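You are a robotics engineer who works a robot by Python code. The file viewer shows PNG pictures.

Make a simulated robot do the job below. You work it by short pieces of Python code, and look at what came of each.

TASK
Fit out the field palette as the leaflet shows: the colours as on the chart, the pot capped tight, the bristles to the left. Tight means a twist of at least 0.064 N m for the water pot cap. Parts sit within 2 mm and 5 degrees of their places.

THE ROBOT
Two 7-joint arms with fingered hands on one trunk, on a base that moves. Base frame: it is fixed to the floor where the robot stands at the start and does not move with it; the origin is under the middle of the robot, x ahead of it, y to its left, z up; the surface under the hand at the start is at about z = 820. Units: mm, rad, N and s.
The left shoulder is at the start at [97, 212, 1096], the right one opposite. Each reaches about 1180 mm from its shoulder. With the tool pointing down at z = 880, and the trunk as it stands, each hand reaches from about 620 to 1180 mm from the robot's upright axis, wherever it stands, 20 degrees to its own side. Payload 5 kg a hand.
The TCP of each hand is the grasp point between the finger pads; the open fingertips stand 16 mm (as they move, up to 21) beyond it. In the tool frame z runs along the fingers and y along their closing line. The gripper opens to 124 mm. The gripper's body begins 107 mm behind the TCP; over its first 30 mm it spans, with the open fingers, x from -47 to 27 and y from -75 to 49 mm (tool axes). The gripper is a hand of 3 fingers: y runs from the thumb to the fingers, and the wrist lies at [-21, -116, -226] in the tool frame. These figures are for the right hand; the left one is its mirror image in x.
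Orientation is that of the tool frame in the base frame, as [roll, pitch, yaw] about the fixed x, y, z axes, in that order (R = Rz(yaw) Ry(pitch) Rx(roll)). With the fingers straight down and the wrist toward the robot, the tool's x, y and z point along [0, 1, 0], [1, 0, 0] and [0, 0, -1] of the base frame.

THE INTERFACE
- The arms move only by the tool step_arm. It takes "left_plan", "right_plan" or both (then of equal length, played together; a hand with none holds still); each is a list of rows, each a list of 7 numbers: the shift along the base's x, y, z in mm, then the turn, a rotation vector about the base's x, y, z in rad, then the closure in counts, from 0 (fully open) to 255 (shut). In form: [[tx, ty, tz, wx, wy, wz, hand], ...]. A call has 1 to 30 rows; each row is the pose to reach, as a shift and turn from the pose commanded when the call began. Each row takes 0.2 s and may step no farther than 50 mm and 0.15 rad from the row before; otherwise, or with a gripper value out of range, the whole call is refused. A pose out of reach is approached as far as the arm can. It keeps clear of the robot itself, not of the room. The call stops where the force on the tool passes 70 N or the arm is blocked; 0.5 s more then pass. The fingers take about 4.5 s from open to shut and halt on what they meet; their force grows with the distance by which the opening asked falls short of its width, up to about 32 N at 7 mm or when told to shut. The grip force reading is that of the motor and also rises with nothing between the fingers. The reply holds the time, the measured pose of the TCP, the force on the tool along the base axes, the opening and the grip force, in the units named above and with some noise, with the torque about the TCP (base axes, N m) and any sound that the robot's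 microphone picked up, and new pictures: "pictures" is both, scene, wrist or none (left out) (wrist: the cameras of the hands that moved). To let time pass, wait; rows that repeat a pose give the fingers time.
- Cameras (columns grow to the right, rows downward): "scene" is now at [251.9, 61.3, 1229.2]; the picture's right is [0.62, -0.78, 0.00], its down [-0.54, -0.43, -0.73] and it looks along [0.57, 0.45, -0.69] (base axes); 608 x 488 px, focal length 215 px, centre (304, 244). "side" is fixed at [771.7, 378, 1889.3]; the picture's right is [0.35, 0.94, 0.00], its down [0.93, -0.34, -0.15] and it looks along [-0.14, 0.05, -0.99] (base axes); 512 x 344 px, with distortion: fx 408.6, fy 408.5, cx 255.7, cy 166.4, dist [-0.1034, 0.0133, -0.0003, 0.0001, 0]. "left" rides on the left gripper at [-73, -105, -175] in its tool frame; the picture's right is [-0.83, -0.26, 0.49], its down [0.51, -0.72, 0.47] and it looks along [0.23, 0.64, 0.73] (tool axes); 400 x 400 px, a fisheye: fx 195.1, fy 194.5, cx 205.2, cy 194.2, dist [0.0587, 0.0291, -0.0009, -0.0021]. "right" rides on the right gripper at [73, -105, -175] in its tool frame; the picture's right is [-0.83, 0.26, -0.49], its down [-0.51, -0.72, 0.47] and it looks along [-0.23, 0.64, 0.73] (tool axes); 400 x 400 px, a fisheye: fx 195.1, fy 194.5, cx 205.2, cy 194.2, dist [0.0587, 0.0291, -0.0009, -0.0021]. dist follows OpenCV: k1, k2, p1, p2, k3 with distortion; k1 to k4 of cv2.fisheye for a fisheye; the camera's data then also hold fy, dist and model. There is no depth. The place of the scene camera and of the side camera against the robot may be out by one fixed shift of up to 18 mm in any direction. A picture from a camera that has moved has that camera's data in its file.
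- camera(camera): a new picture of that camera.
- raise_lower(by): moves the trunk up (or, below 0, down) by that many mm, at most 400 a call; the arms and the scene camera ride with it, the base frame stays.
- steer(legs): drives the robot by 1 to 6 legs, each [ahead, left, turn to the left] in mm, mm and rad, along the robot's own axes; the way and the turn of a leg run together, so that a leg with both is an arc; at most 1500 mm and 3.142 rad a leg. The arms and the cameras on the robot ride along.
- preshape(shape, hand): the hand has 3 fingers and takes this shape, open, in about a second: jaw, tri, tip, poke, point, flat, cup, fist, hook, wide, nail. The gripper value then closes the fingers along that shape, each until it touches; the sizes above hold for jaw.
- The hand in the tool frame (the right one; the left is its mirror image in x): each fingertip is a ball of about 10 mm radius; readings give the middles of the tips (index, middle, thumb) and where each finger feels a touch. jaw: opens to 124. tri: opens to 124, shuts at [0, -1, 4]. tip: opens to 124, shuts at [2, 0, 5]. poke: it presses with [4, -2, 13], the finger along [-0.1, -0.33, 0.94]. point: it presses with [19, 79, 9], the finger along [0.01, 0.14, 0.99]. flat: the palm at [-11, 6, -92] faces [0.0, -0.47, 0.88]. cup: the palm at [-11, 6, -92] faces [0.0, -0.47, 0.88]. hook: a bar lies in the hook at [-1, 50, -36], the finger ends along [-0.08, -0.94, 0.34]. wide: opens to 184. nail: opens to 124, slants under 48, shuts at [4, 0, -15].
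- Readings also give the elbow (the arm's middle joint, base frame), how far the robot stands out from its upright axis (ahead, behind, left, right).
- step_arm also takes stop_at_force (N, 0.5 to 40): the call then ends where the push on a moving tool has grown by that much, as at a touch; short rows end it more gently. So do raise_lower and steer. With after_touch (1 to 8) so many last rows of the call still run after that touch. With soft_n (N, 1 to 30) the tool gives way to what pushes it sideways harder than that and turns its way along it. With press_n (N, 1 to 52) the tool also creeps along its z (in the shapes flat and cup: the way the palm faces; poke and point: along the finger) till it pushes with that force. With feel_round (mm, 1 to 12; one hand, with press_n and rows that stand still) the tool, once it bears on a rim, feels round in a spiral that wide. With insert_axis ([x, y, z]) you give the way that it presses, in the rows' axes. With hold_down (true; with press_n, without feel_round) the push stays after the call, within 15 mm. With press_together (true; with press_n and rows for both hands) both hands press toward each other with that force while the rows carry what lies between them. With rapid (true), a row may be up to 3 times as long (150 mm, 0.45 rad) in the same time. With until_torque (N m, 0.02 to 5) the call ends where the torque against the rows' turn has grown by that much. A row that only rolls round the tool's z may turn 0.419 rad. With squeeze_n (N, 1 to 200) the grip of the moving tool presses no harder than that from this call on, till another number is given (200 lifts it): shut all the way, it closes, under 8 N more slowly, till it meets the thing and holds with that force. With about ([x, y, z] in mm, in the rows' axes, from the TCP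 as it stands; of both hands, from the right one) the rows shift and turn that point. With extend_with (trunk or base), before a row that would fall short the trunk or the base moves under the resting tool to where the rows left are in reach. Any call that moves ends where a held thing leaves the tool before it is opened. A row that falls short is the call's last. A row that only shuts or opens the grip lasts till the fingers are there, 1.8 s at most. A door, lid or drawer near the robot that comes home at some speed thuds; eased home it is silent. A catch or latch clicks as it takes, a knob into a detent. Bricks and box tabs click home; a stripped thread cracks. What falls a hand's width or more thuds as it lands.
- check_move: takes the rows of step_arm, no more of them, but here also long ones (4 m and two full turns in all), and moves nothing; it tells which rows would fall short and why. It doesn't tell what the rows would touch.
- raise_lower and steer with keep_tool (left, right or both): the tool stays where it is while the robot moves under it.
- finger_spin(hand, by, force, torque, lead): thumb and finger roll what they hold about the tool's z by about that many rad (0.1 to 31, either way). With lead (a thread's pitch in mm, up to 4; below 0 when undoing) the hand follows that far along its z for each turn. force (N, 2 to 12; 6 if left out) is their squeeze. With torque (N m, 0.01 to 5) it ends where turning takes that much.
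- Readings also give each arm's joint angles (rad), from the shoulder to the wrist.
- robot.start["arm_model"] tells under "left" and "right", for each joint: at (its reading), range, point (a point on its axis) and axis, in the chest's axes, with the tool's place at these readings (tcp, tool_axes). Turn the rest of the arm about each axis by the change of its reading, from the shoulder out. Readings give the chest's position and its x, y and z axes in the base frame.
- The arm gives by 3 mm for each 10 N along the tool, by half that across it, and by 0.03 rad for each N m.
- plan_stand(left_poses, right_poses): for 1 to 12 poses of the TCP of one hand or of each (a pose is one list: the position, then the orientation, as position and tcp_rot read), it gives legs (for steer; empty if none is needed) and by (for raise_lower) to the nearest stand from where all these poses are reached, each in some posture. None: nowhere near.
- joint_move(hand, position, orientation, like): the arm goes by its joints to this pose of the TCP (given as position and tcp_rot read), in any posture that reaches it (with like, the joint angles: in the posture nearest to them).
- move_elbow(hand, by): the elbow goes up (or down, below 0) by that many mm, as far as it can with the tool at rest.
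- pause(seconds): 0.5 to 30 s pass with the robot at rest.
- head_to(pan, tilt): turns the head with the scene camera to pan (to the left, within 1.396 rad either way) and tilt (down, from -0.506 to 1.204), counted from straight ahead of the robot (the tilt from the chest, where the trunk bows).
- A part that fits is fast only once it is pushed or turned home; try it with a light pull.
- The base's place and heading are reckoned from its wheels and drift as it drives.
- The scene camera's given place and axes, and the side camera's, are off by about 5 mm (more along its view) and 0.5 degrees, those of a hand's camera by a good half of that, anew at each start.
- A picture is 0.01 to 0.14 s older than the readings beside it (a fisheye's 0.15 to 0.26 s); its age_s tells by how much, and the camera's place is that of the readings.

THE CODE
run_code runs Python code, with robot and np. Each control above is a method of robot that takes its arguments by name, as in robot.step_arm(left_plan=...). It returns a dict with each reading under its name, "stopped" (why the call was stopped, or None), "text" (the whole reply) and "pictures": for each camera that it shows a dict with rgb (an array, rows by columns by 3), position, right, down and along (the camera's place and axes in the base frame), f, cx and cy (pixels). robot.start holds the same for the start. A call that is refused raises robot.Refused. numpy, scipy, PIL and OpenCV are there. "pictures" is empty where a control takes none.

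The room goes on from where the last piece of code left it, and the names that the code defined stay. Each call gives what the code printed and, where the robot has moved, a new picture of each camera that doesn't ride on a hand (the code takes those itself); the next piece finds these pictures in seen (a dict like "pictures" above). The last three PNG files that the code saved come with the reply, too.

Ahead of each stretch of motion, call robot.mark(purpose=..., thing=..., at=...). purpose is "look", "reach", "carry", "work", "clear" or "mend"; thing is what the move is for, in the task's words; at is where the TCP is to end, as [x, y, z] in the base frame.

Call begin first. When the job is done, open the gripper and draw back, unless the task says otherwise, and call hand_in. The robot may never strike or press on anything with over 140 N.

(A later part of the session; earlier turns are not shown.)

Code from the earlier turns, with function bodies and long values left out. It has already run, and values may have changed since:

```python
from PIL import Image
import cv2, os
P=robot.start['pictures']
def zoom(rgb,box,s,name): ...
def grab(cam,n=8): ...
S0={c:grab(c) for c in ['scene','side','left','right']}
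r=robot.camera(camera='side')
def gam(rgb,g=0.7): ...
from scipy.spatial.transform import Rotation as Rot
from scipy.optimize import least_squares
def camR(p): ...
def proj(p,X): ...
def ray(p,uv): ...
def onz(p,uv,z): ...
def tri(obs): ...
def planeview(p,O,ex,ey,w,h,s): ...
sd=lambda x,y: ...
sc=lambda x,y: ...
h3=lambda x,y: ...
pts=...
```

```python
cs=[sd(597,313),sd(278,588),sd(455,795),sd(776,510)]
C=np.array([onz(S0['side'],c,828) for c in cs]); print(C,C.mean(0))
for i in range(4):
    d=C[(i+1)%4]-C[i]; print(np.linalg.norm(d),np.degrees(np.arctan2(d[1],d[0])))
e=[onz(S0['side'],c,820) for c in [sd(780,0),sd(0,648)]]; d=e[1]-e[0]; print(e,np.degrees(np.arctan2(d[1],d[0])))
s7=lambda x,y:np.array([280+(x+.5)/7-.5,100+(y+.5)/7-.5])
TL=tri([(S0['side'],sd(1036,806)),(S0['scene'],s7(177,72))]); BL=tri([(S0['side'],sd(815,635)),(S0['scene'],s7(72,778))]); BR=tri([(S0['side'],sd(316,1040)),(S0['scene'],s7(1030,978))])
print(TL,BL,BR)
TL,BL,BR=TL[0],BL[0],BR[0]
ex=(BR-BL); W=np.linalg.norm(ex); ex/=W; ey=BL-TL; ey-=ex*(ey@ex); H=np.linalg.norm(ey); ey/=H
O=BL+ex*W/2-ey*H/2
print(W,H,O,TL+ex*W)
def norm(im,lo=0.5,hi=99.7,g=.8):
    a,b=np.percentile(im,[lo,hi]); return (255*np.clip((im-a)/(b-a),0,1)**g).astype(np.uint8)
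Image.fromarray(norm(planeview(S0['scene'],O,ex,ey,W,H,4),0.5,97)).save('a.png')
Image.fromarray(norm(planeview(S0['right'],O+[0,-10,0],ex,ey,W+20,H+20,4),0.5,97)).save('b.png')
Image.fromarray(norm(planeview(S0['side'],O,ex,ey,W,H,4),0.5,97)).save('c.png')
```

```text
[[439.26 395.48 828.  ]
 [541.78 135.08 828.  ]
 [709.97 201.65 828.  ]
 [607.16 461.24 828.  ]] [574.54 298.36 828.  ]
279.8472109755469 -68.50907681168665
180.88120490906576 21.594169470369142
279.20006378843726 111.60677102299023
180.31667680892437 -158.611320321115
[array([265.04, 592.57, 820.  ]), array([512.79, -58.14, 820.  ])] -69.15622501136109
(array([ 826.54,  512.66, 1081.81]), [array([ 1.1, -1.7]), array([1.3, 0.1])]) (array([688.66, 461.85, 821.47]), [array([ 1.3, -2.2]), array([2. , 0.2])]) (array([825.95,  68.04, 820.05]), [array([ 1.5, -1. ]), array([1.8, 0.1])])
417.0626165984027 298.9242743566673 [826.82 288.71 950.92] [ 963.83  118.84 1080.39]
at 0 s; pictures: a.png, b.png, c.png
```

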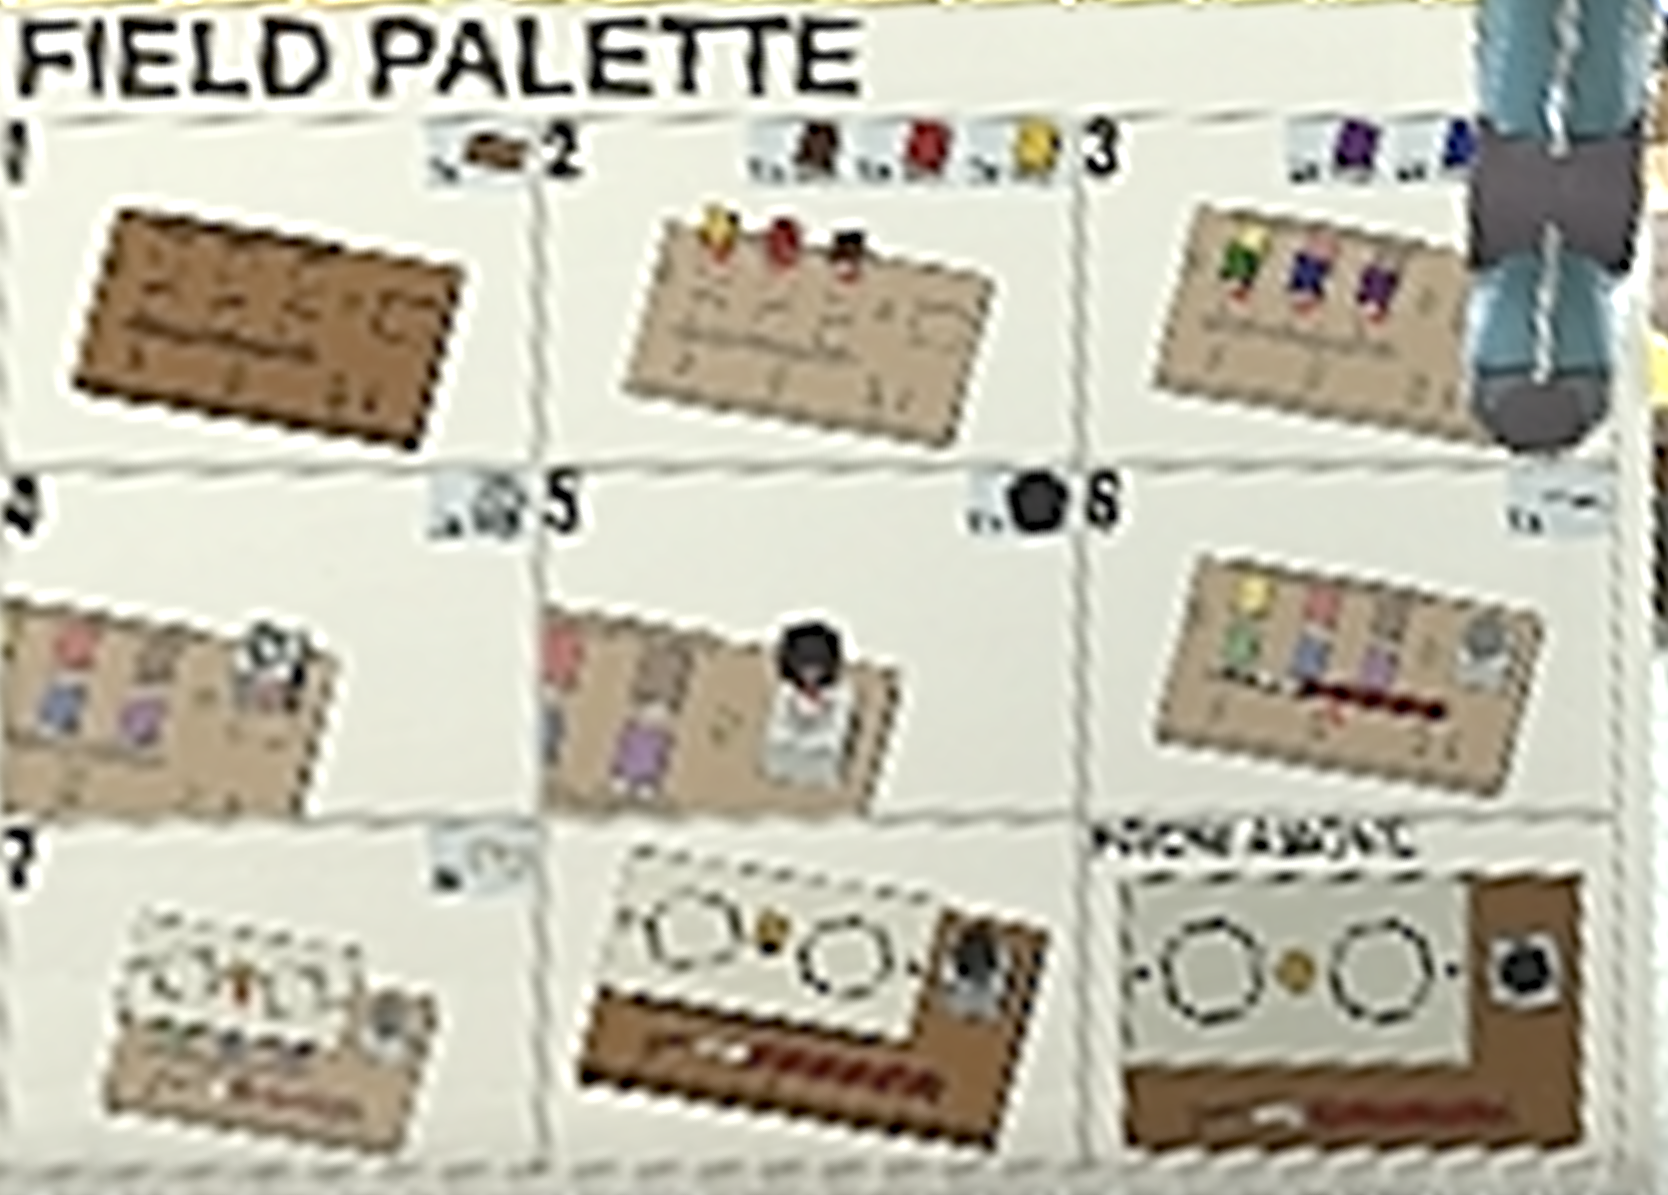

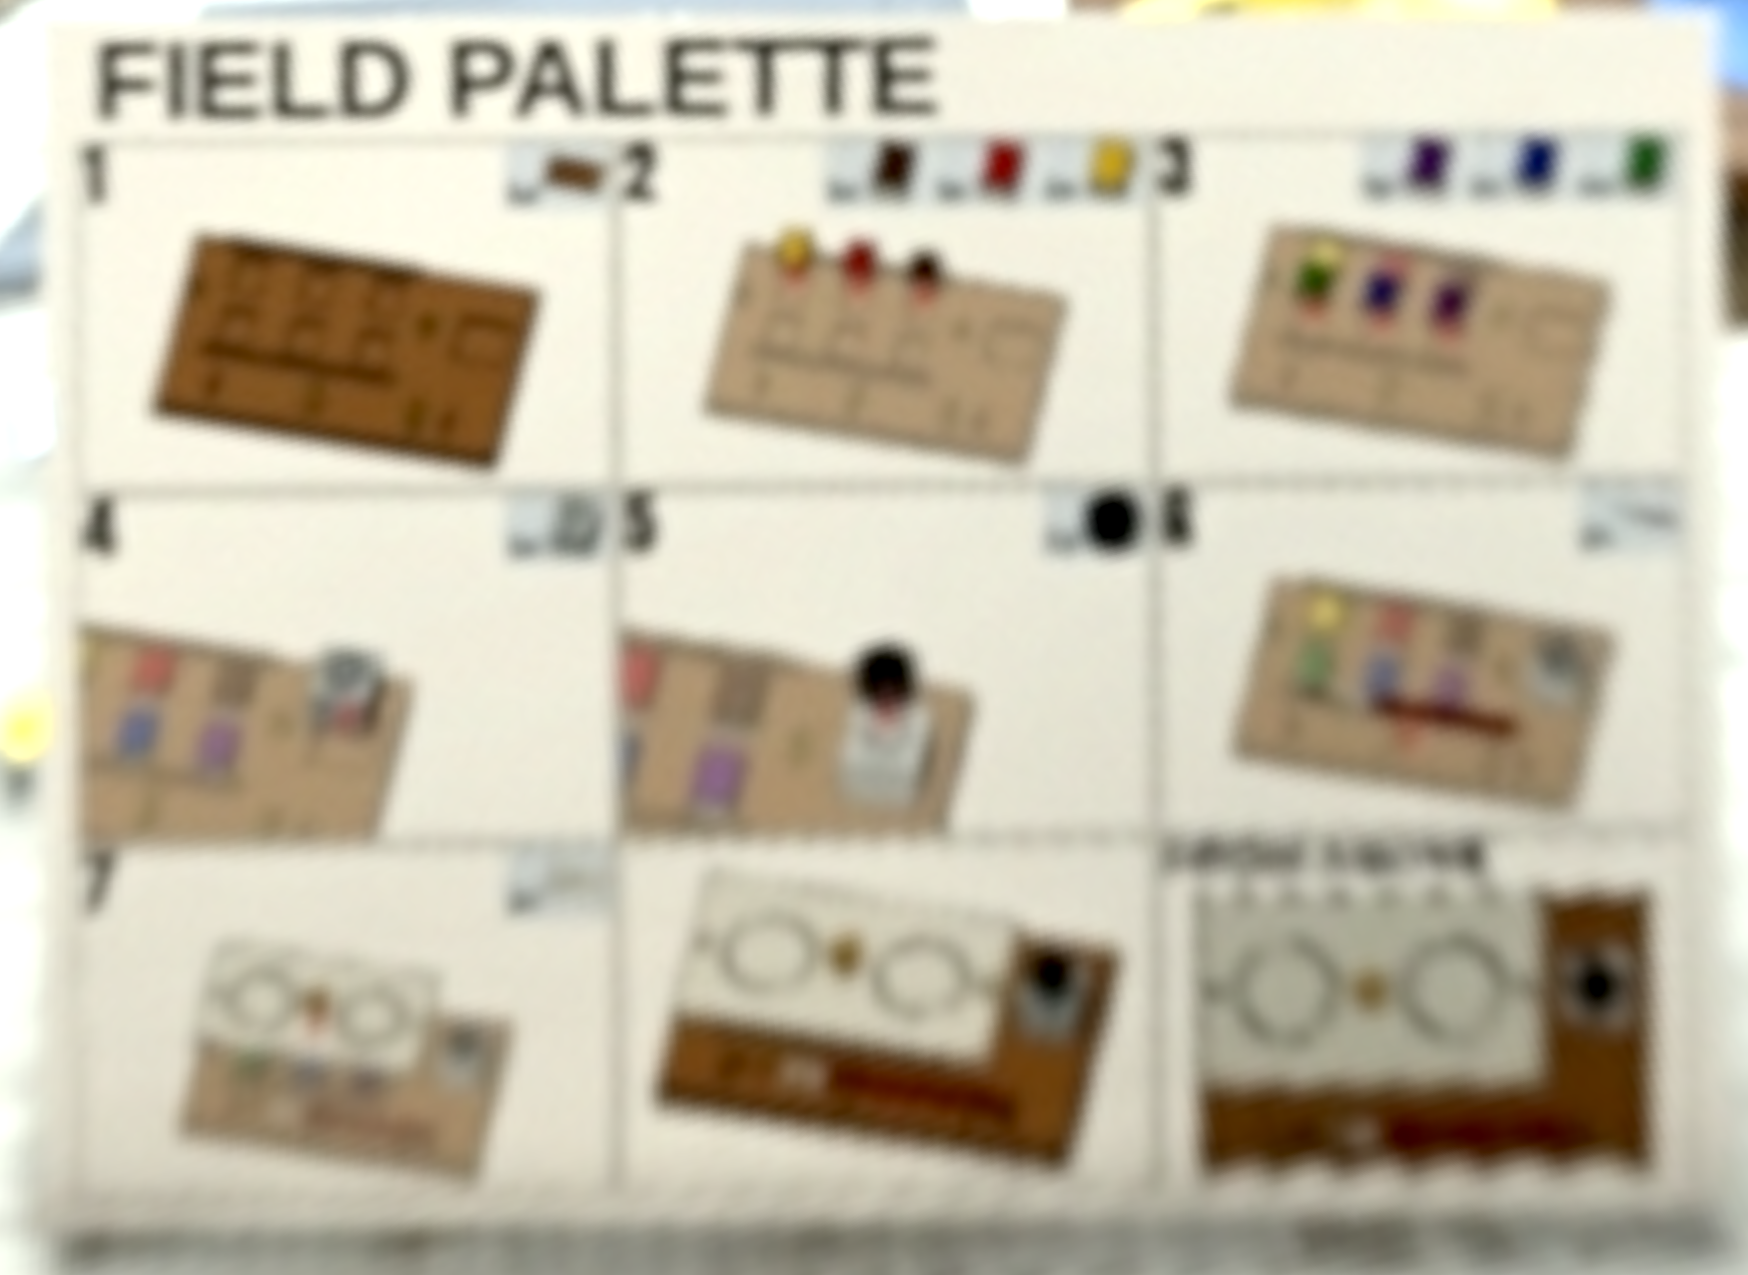

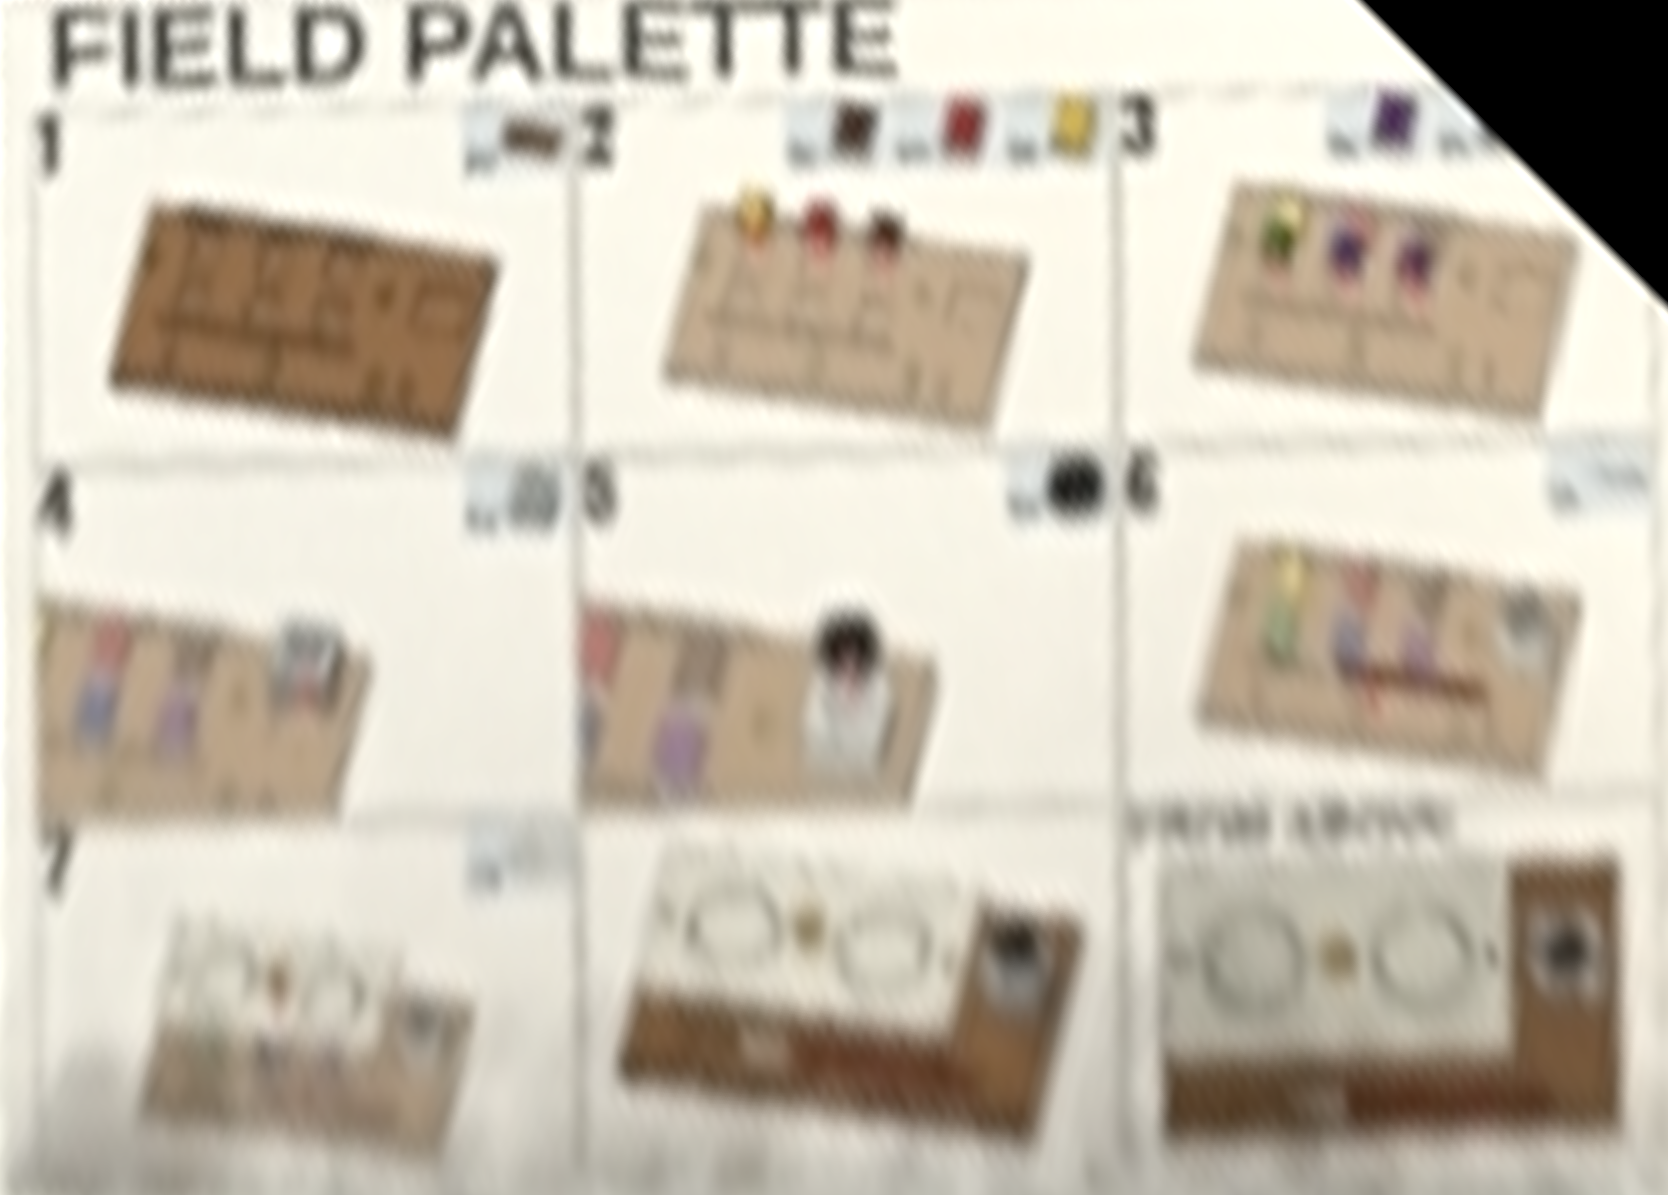

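```python
from PIL import ImageDraw
TH=np.radians(21.5); EU=np.array([np.sin(TH),-np.cos(TH),0]); EV=np.array([np.cos(TH),np.sin(TH),0]); EZ=np.array([0,0,1.])
PO=np.array([575.,288.,0])
def W(u,v,z): return PO+u*EU+v*EV+z*EZ
def UV(X): X=np.asarray(X)-PO; return np.stack([X@EU,X@EV,X@EZ],-1)
def top(p,u,v,z,w,h,s,grid=10,lo=.5,hi=99.8,lines=False):
    im=norm(planeview(p,W(u,v,z),EU,-EV,w,h,s),lo,hi)
    I=Image.fromarray(im); d=ImageDraw.Draw(I)
    for a in range(int(np.ceil((u-w/2)/grid))*grid,int(u+w/2)+1,grid):
        x=(a-u+w/2)*s; d.line([x,0,x,8],fill=(0,255,255)); d.text((x+2,8),str(a),fill=(0,255,255))
        for b in range(int(np.ceil((v-h/2)/grid))*grid,int(v+h/2)+1,grid):
            y=(v+h/2-b)*s; d.ellipse([x-1,y-1,x+1,y+1],fill=(0,255,255))
    for b in range(int(np.ceil((v-h/2)/grid))*grid,int(v+h/2)+1,grid):
        y=(v+h/2-b)*s; d.line([0,y,8,y],fill=(0,255,255)); d.text((10,y-4),str(b),fill=(0,255,255))
    return I
def tile(ims,nc):
    w=max(i.width for i in ims); h=max(i.height for i in ims); nr=(len(ims)+nc-1)//nc
    T=Image.new('RGB',(w*nc,h*nr))
    for k,i in enumerate(ims): T.paste(i,((k%nc)*w,(k//nc)*h))
    return T
top(S0['side'],-60,120,830,1000,640,1.5,50).save('a.png')
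tile([top(S0[c],0,0,838,320,220,2.6,20) for c in ['side','scene','left','right']],2).save('b.png')
tile([top(S0[c],-245,-60,823,140,230,4,20) for c in ['side','scene','left']],3).save('c.png')
```

```text
at 0 s; pictures: a.png, b.png, c.png
```

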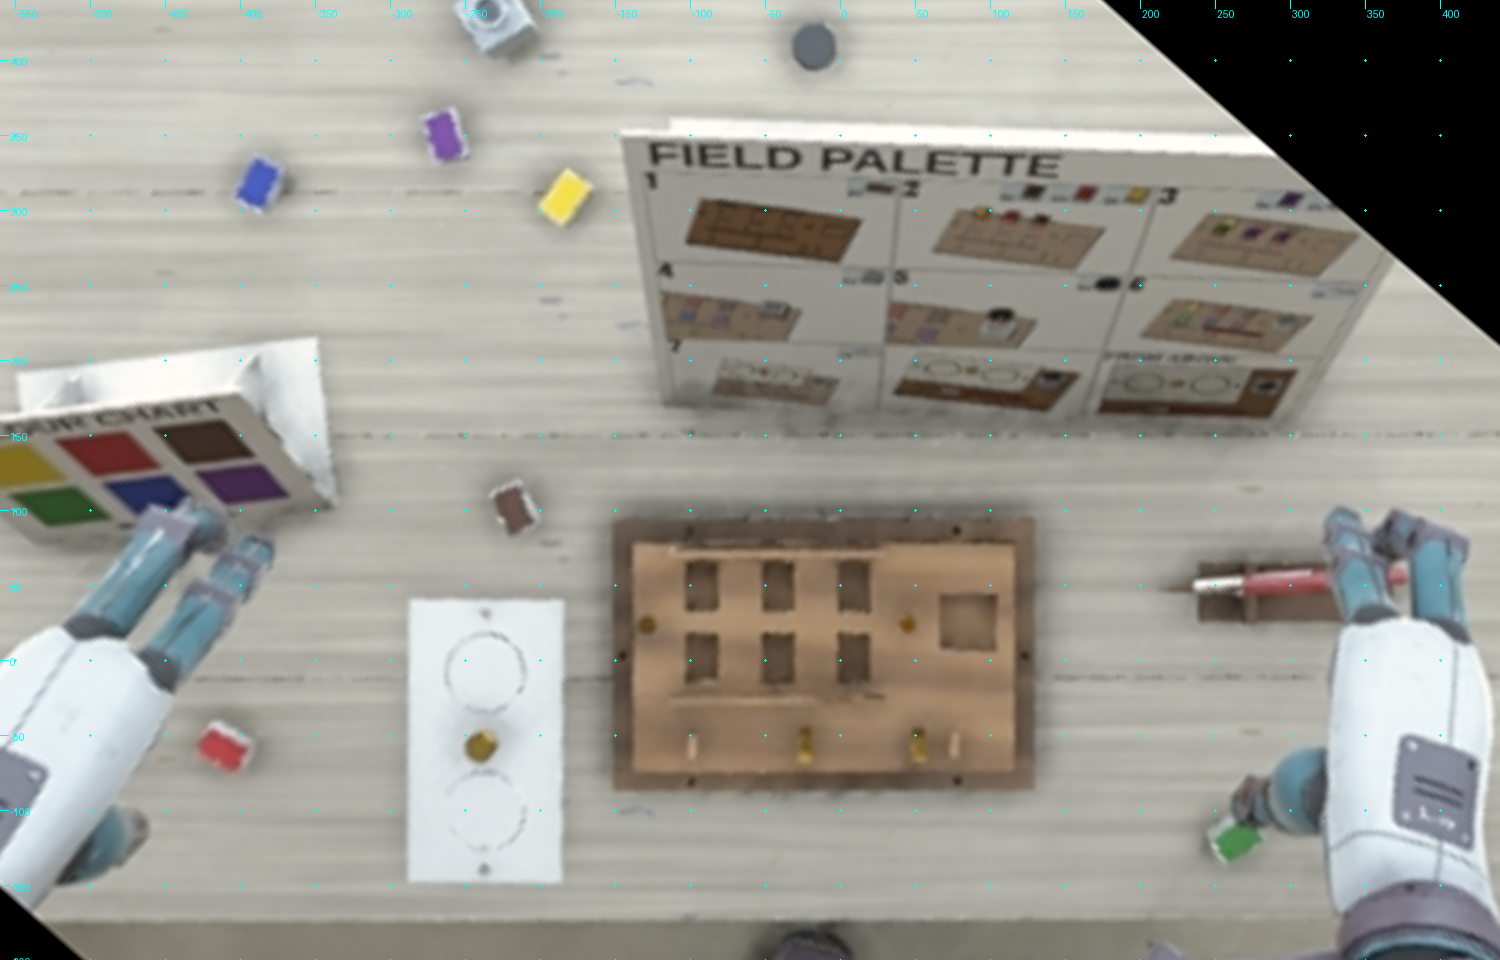

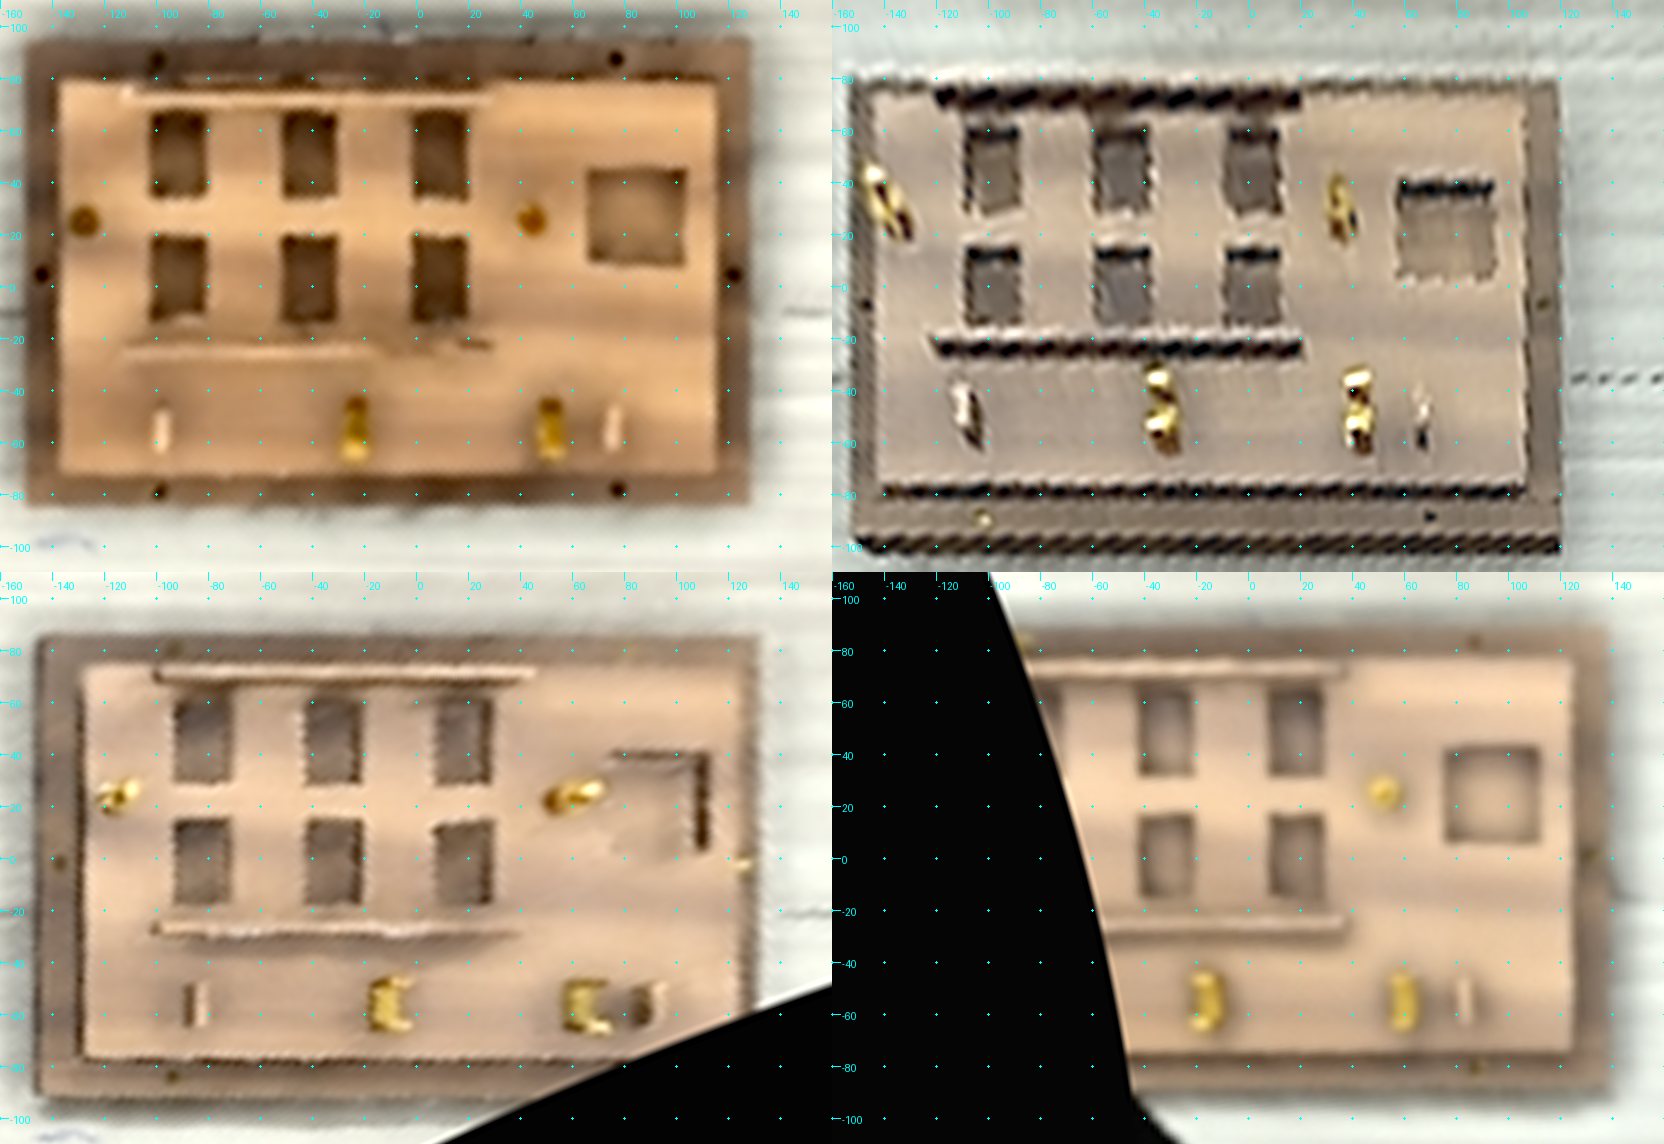

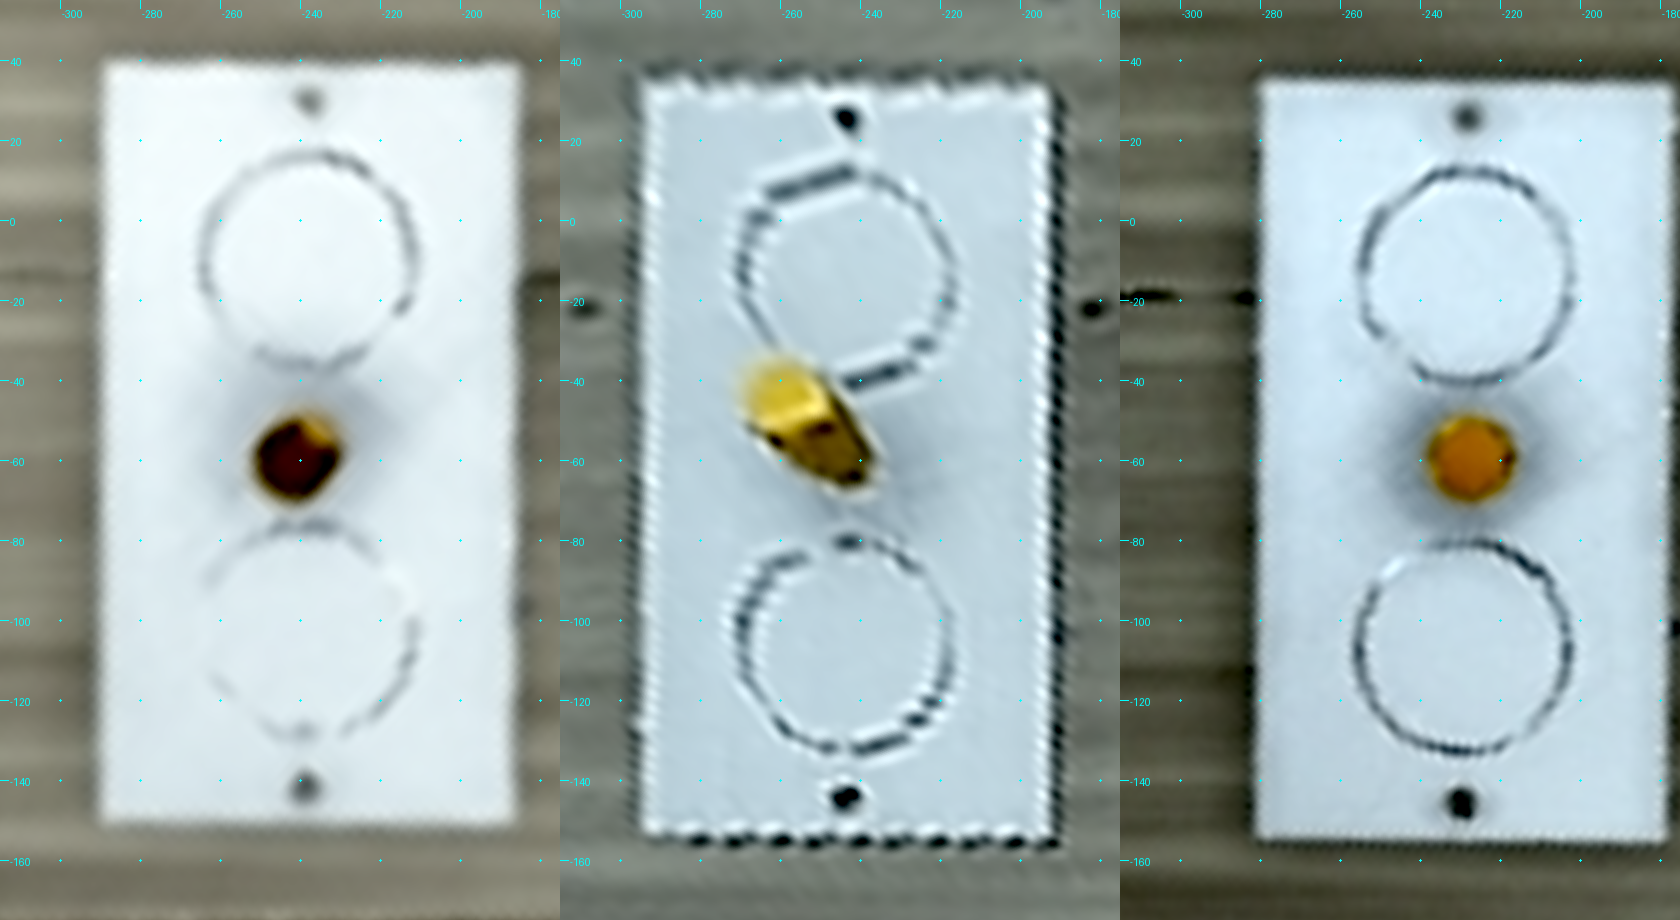

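```python
for i in range(4):
    p=robot.camera(camera='left')['pictures']['left']; print(p['position'],p['right'].round(4).tolist(),p['along'].round(4).tolist())
def crop(p,X,r=14,s=10):
    q=proj(p,X); x,y=int(round(q[0])),int(round(q[1]))
    im=np.pad(p['rgbf'],((60,60),(60,60),(0,0)))[y-r+60:y+r+60,x-r+60:x+r+60]
    if im.shape[0]!=2*r or im.shape[1]!=2*r: return Image.new('RGB',(2*r*s,2*r*s))
    return Image.fromarray(gam(cv2.resize(im.astype(np.float32),None,fx=s,fy=s,interpolation=cv2.INTER_CUBIC)*1.3))
ob={'red':(-405,-60),'brown':(-212,98),'yellow':(-178,305),'green':(268,-122),'pot':(-225,430),'cap':(-15,407)}
tile([crop(S0[c],W(*ob[k],830)) for c in ['side','scene','left','right'] for k in ob],6).save('a.png')
tile([top(S0[c],305,50,838,220,110,3.6,20) for c in ['side','scene','left','right']],2).save('b.png')
zoom(gam(S0['side']['rgb']),(0,0,512,344),3,'c.png')
```

```text
[ 400.9  515.5 1307.3] [-0.2632, -0.8296, -0.4923] [0.6411, 0.2309, -0.7319]
[ 400.9  515.5 1307.3] [-0.2632, -0.8296, -0.4923] [0.6411, 0.2309, -0.7319]
[ 400.9  515.5 1307.3] [-0.2632, -0.8296, -0.4923] [0.6411, 0.2309, -0.7319]
[ 400.9  515.5 1307.3] [-0.2632, -0.8296, -0.4923] [0.6411, 0.2309, -0.7319]
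at 0 s; pictures: a.png, b.png, c.png
```

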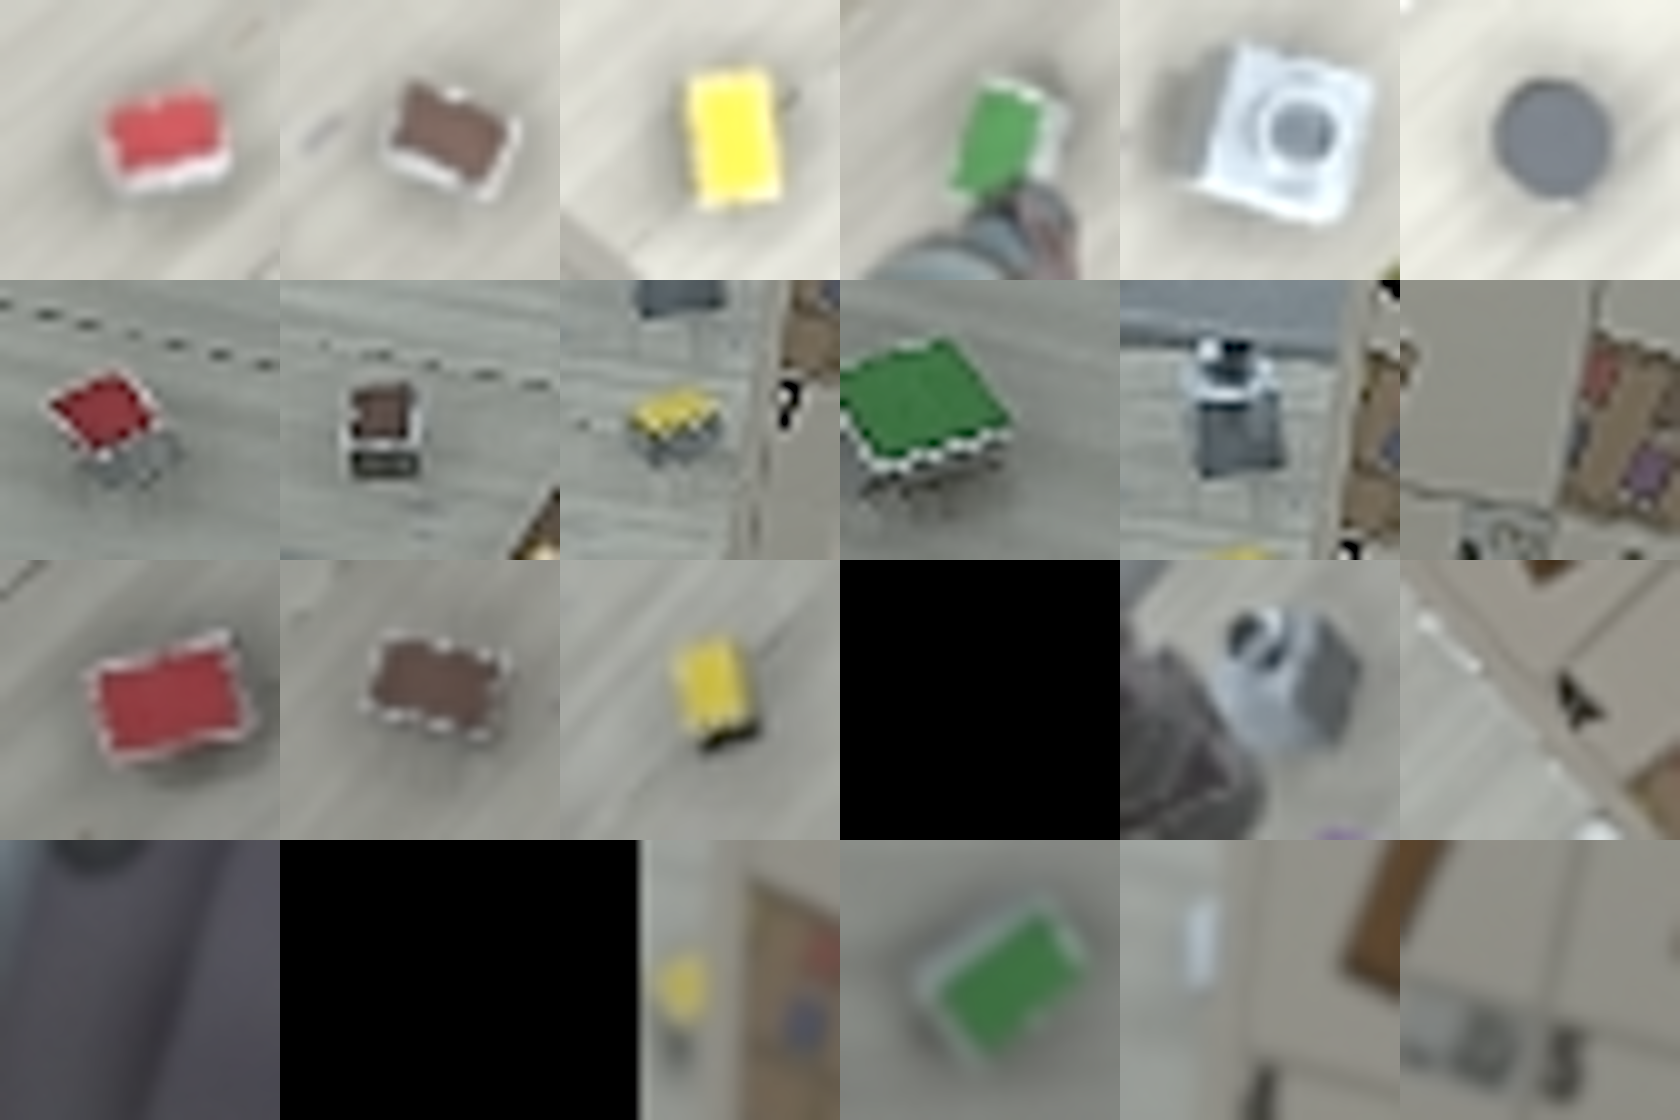

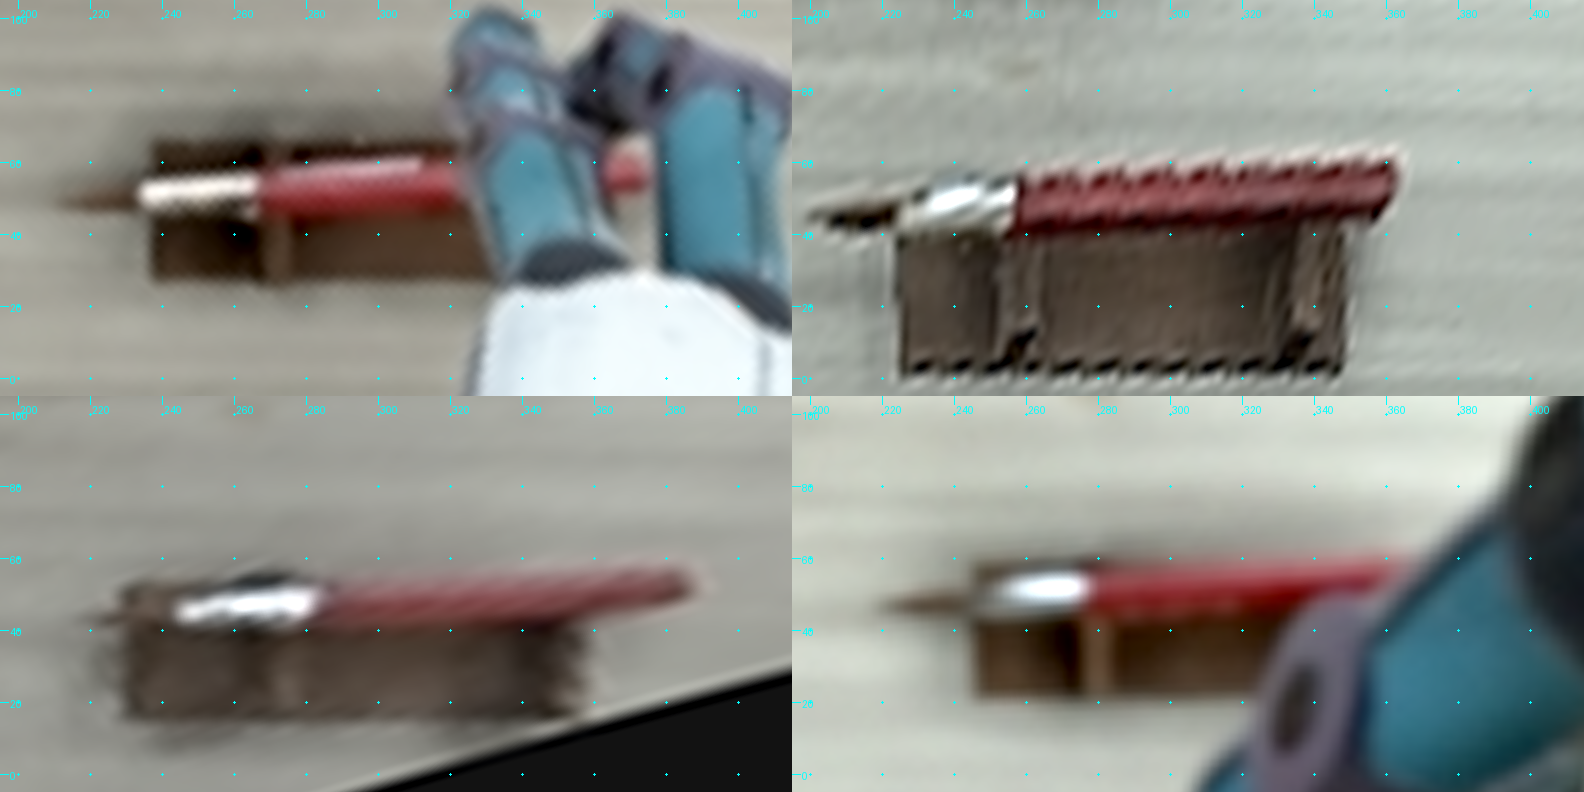

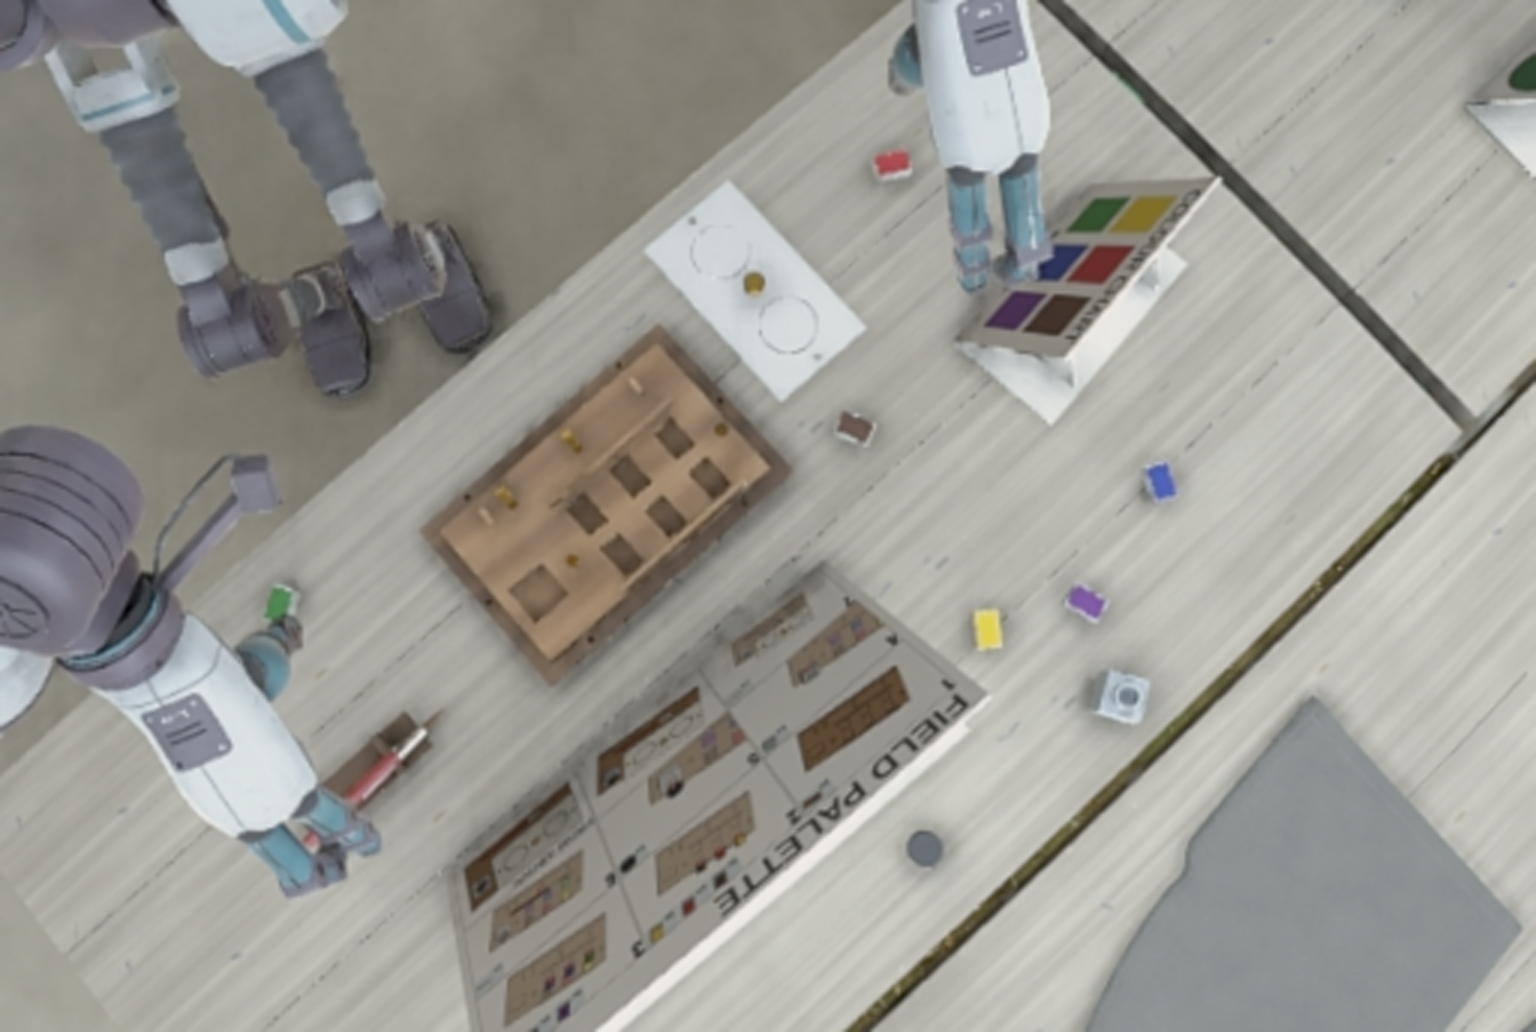

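```python
from scipy.ndimage import map_coordinates, gaussian_filter
def corr(p,c):
    q=dict(p); R=camR(p); q['position']=p['position']+c[:3]@R
    R2=Rot.from_rotvec(c[3:6]/1000).as_matrix().T@R
    q['right'],q['down'],q['along']=R2; return q
def gray(p):
    if 'g' not in p: p['g']=p['rgbf'].mean(2)
    return p['g']
# manual points: (u,v,z of the rectified picture)
def pk(c,u,v,z): return proj(S0[c],W(u,v,z))
def tb(c,x,y): 
    k=['side','scene','left','right'].index(c); return pk(c,(x-832*(k%2))/2.6-160,110-(y-572*(k//2))/2.6,838)
def tc(c,x,y):
    k=['side','scene','left'].index(c); return pk(c,(x-560*k)/4-315,55-y/4,823)
def tbr(c,x,y):
    k=['side','scene','left','right'].index(c); return pk(c,(x-792*(k%2))/3.6+195,105-(y-396*(k//2))/3.6,838)
MP={
'p00':dict(side=tb('side',178,155),scene=tb('scene',992,169),left=tb('left',204,740)),
'p01':dict(side=tb('side',309,155),scene=tb('scene',1123,169),left=tb('left',334,741),right=tb('right',1166,733)),
'p02':dict(side=tb('side',440,155),scene=tb('scene',1253,169),left=tb('left',464,741),right=tb('right',1296,733)),
'p11':dict(side=tb('side',309,279),left=tb('left',333,862),right=tb('right',1166,857)),
'p12':dict(side=tb('side',440,279),left=tb('left',464,863),right=tb('right',1297,857)),
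'ppot':dict(side=tb('side',636,217),scene=tb('scene',1445,229),left=tb('left',660,800),right=tb('right',1492,794)),
'holeF':dict(side=tc('side',309,102),scene=tc('scene',846,119),left=tc('left',1468,118)),
'holeN':dict(side=tc('side',305,789),scene=tc('scene',845,798),left=tc('left',1461,804)),
'ringF':dict(side=tc('side',308,261),scene=tc('scene',848,277),left=tc('left',1467,276)),
'ringN':dict(side=tc('side',306,630),scene=tc('scene',845,646),left=tc('left',1463,646)),
'knob':dict(side=tc('side',293,461),scene=tc('scene',783,396),left=tc('left',1471,459)),
'ferr':dict(side=tbr('side',259,191),scene=tbr('scene',1013,203),left=tbr('left',320,603),right=tbr('right',1089,592)),
'LTL':dict(side=sd(1036,806),scene=s7(177,72),left=h3(633,314),right=h3(55,152)),
'LTR':dict(left=h3(921,74),right=h3(686,368)),
'LBL':dict(side=sd(815,635),scene=s7(72,778),left=h3(843,562),right=h3(20,590)),
'LBR':dict(side=sd(316,1040),scene=s7(1030,978),left=h3(1068,310),right=h3(520,703)),
'CTL':dict(side=sd(1342,118),scene=sc(113,62),left=h3(430,885)),
'CTR':dict(side=sd(1141,358),scene=sc(403,80),left=h3(588,692)),
'CBR':dict(side=sd(997,335),scene=sc(404,356),left=h3(738,793)),
'CBL':dict(scene=sc(129,334),left=h3(600,968)),
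'Cback':dict(side=sd(1122,444),scene=sc(473,268)),
}
def blob(p,uv,r=9,th=.5):
    x,y=int(round(uv[0])),int(round(uv[1])); im=p['rgbf'][y-r:y+r+1,x-r:x+r+1]
    ch=im-im.mean(2,keepdims=True); bg=np.median(np.concatenate([ch[0],ch[-1],ch[:,0],ch[:,-1]]),0)
    c0=ch[r-1:r+2,r-1:r+2].mean((0,1))-bg; w=np.clip(((ch-bg)@c0)/(c0@c0),0,1); w=np.clip((w-.25)/.5,0,1)
    Y,X=np.mgrid[y-r:y+r+1,x-r:x+r+1]; return np.array([(w*X).sum(),(w*Y).sum()])/w.sum()
for k in ['red','brown','yellow','purple']:
    MP[k]={c:blob(S0[c],pts[k][i],11 if c=='left' else 8) for i,c in enumerate(['side','scene','left'])}
MP['blue']=dict(side=blob(S0['side'],sd(1268,521)),scene=blob(S0['scene'],sc(498,189)))
MP['green']=dict(side=sd(94,683),scene=blob(S0['scene'],(423,320),13),right=blob(S0['right'],h3(491,1044),12))
MP['pottop']=dict(side=sd(1224,808),scene=sc(733,121),left=h3(606,516))
cams=['side','scene','left','right']; keys=list(MP)
X0=np.array([tri([(S0[c],uv) for c,uv in MP[k].items()])[0] for k in keys])
sig=np.array([[12]*3+[7]*3]*2+[[2]*3+[4]*3]*2)
def res(x):
    cc=x[:24].reshape(4,6); X=x[24:].reshape(-1,3); Q={c:corr(S0[c],cc[i]) for i,c in enumerate(cams)}
    r=[(cc/sig).ravel()]
    for j,k in enumerate(keys):
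        for c,uv in MP[k].items(): r.append((proj(Q[c],X[j])-uv)/(0.7 if k[0] in 'LC' else .25))
    return np.concatenate(r)
s=least_squares(res,np.r_[np.zeros(24),X0.ravel()],loss='soft_l1')
CAL={c:s.x[6*i:6*i+6].copy() for i,c in enumerate(cams)}; print(CAL,np.sqrt(np.mean(s.fun**2)))
XP=dict(zip(keys,s.x[24:].reshape(-1,3)))
for k in keys: print(k,UV(XP[k]))
Q0={c:corr(S0[c],CAL[c]) for c in cams}
for c in cams: print(c,Q0[c]['position']-S0[c]['position'])
print('cap',UV(onz(Q0['side'],sd(953,1011),835)))
print('Lback',UV(onz(Q0['left'],h3(722,486),822)),UV(onz(Q0['side'],sd(1012,850),822)))
```

```text
{'side': array([-2.23,  4.9 , -0.71,  0.68, -5.34,  0.19]), 'scene': array([13.13,  1.14, -7.56, -0.83,  4.44,  1.07]), 'left': array([-0.05, -0.05,  0.12, -0.76, -4.82, -2.32]), 'right': array([-0.39,  0.04, -0.2 , -1.53,  0.39,  2.3 ])} 0.7846832205781509
p00 [-82.86  47.92 838.06]
p01 [-32.42  48.15 837.56]
p02 [ 17.82  48.15 837.51]
p11 [-32.5    0.69 837.7 ]
p12 [ 17.93   0.58 837.57]
ppot [ 93.05  24.63 837.84]
holeF [-228.94   27.31  823.46]
holeN [-229.88 -144.03  823.9 ]
ringF [-229.03  -12.27  823.3 ]
ringN [-229.81 -104.86  823.16]
knob [-229.3   -58.11  841.72]
ferr [275.82  49.71 839.9 ]
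LTL [-103.77  315.58 1084.86]
LTR [ 314.66  299.09 1087.15]
LBL [-107.88  166.75  827.47]
LBR [308.74 150.5  821.69]
CTL [-534.92  159.11  975.3 ]
CTR [-340.37  183.39  972.44]
CBR [-330.54  102.07  824.31]
CBL [-530.21   76.02  818.3 ]
Cback [-342.81  211.87  825.67]
red [-400.76  -61.31  835.58]
brown [-208.45   98.45  835.52]
yellow [-174.12  305.75  835.48]
purple [-254.07  346.36  834.93]
blue [-376.87  314.59  834.93]
green [ 272.47 -121.35  832.84]
pottop [-217.71  422.76  865.4 ]
side [ 3.87 -3.81 -0.02]
scene [  3.29 -14.18   4.36]
left [ 0.13  0.04 -0.04]
right [-0.26  0.35 -0.06]
cap [ -8.6  405.33 835.  ]
Lback [-101.46  358.39  822.  ] [-106.08  357.94  822.  ]
at 0 s; pictures: none, as the robot has not moved
```

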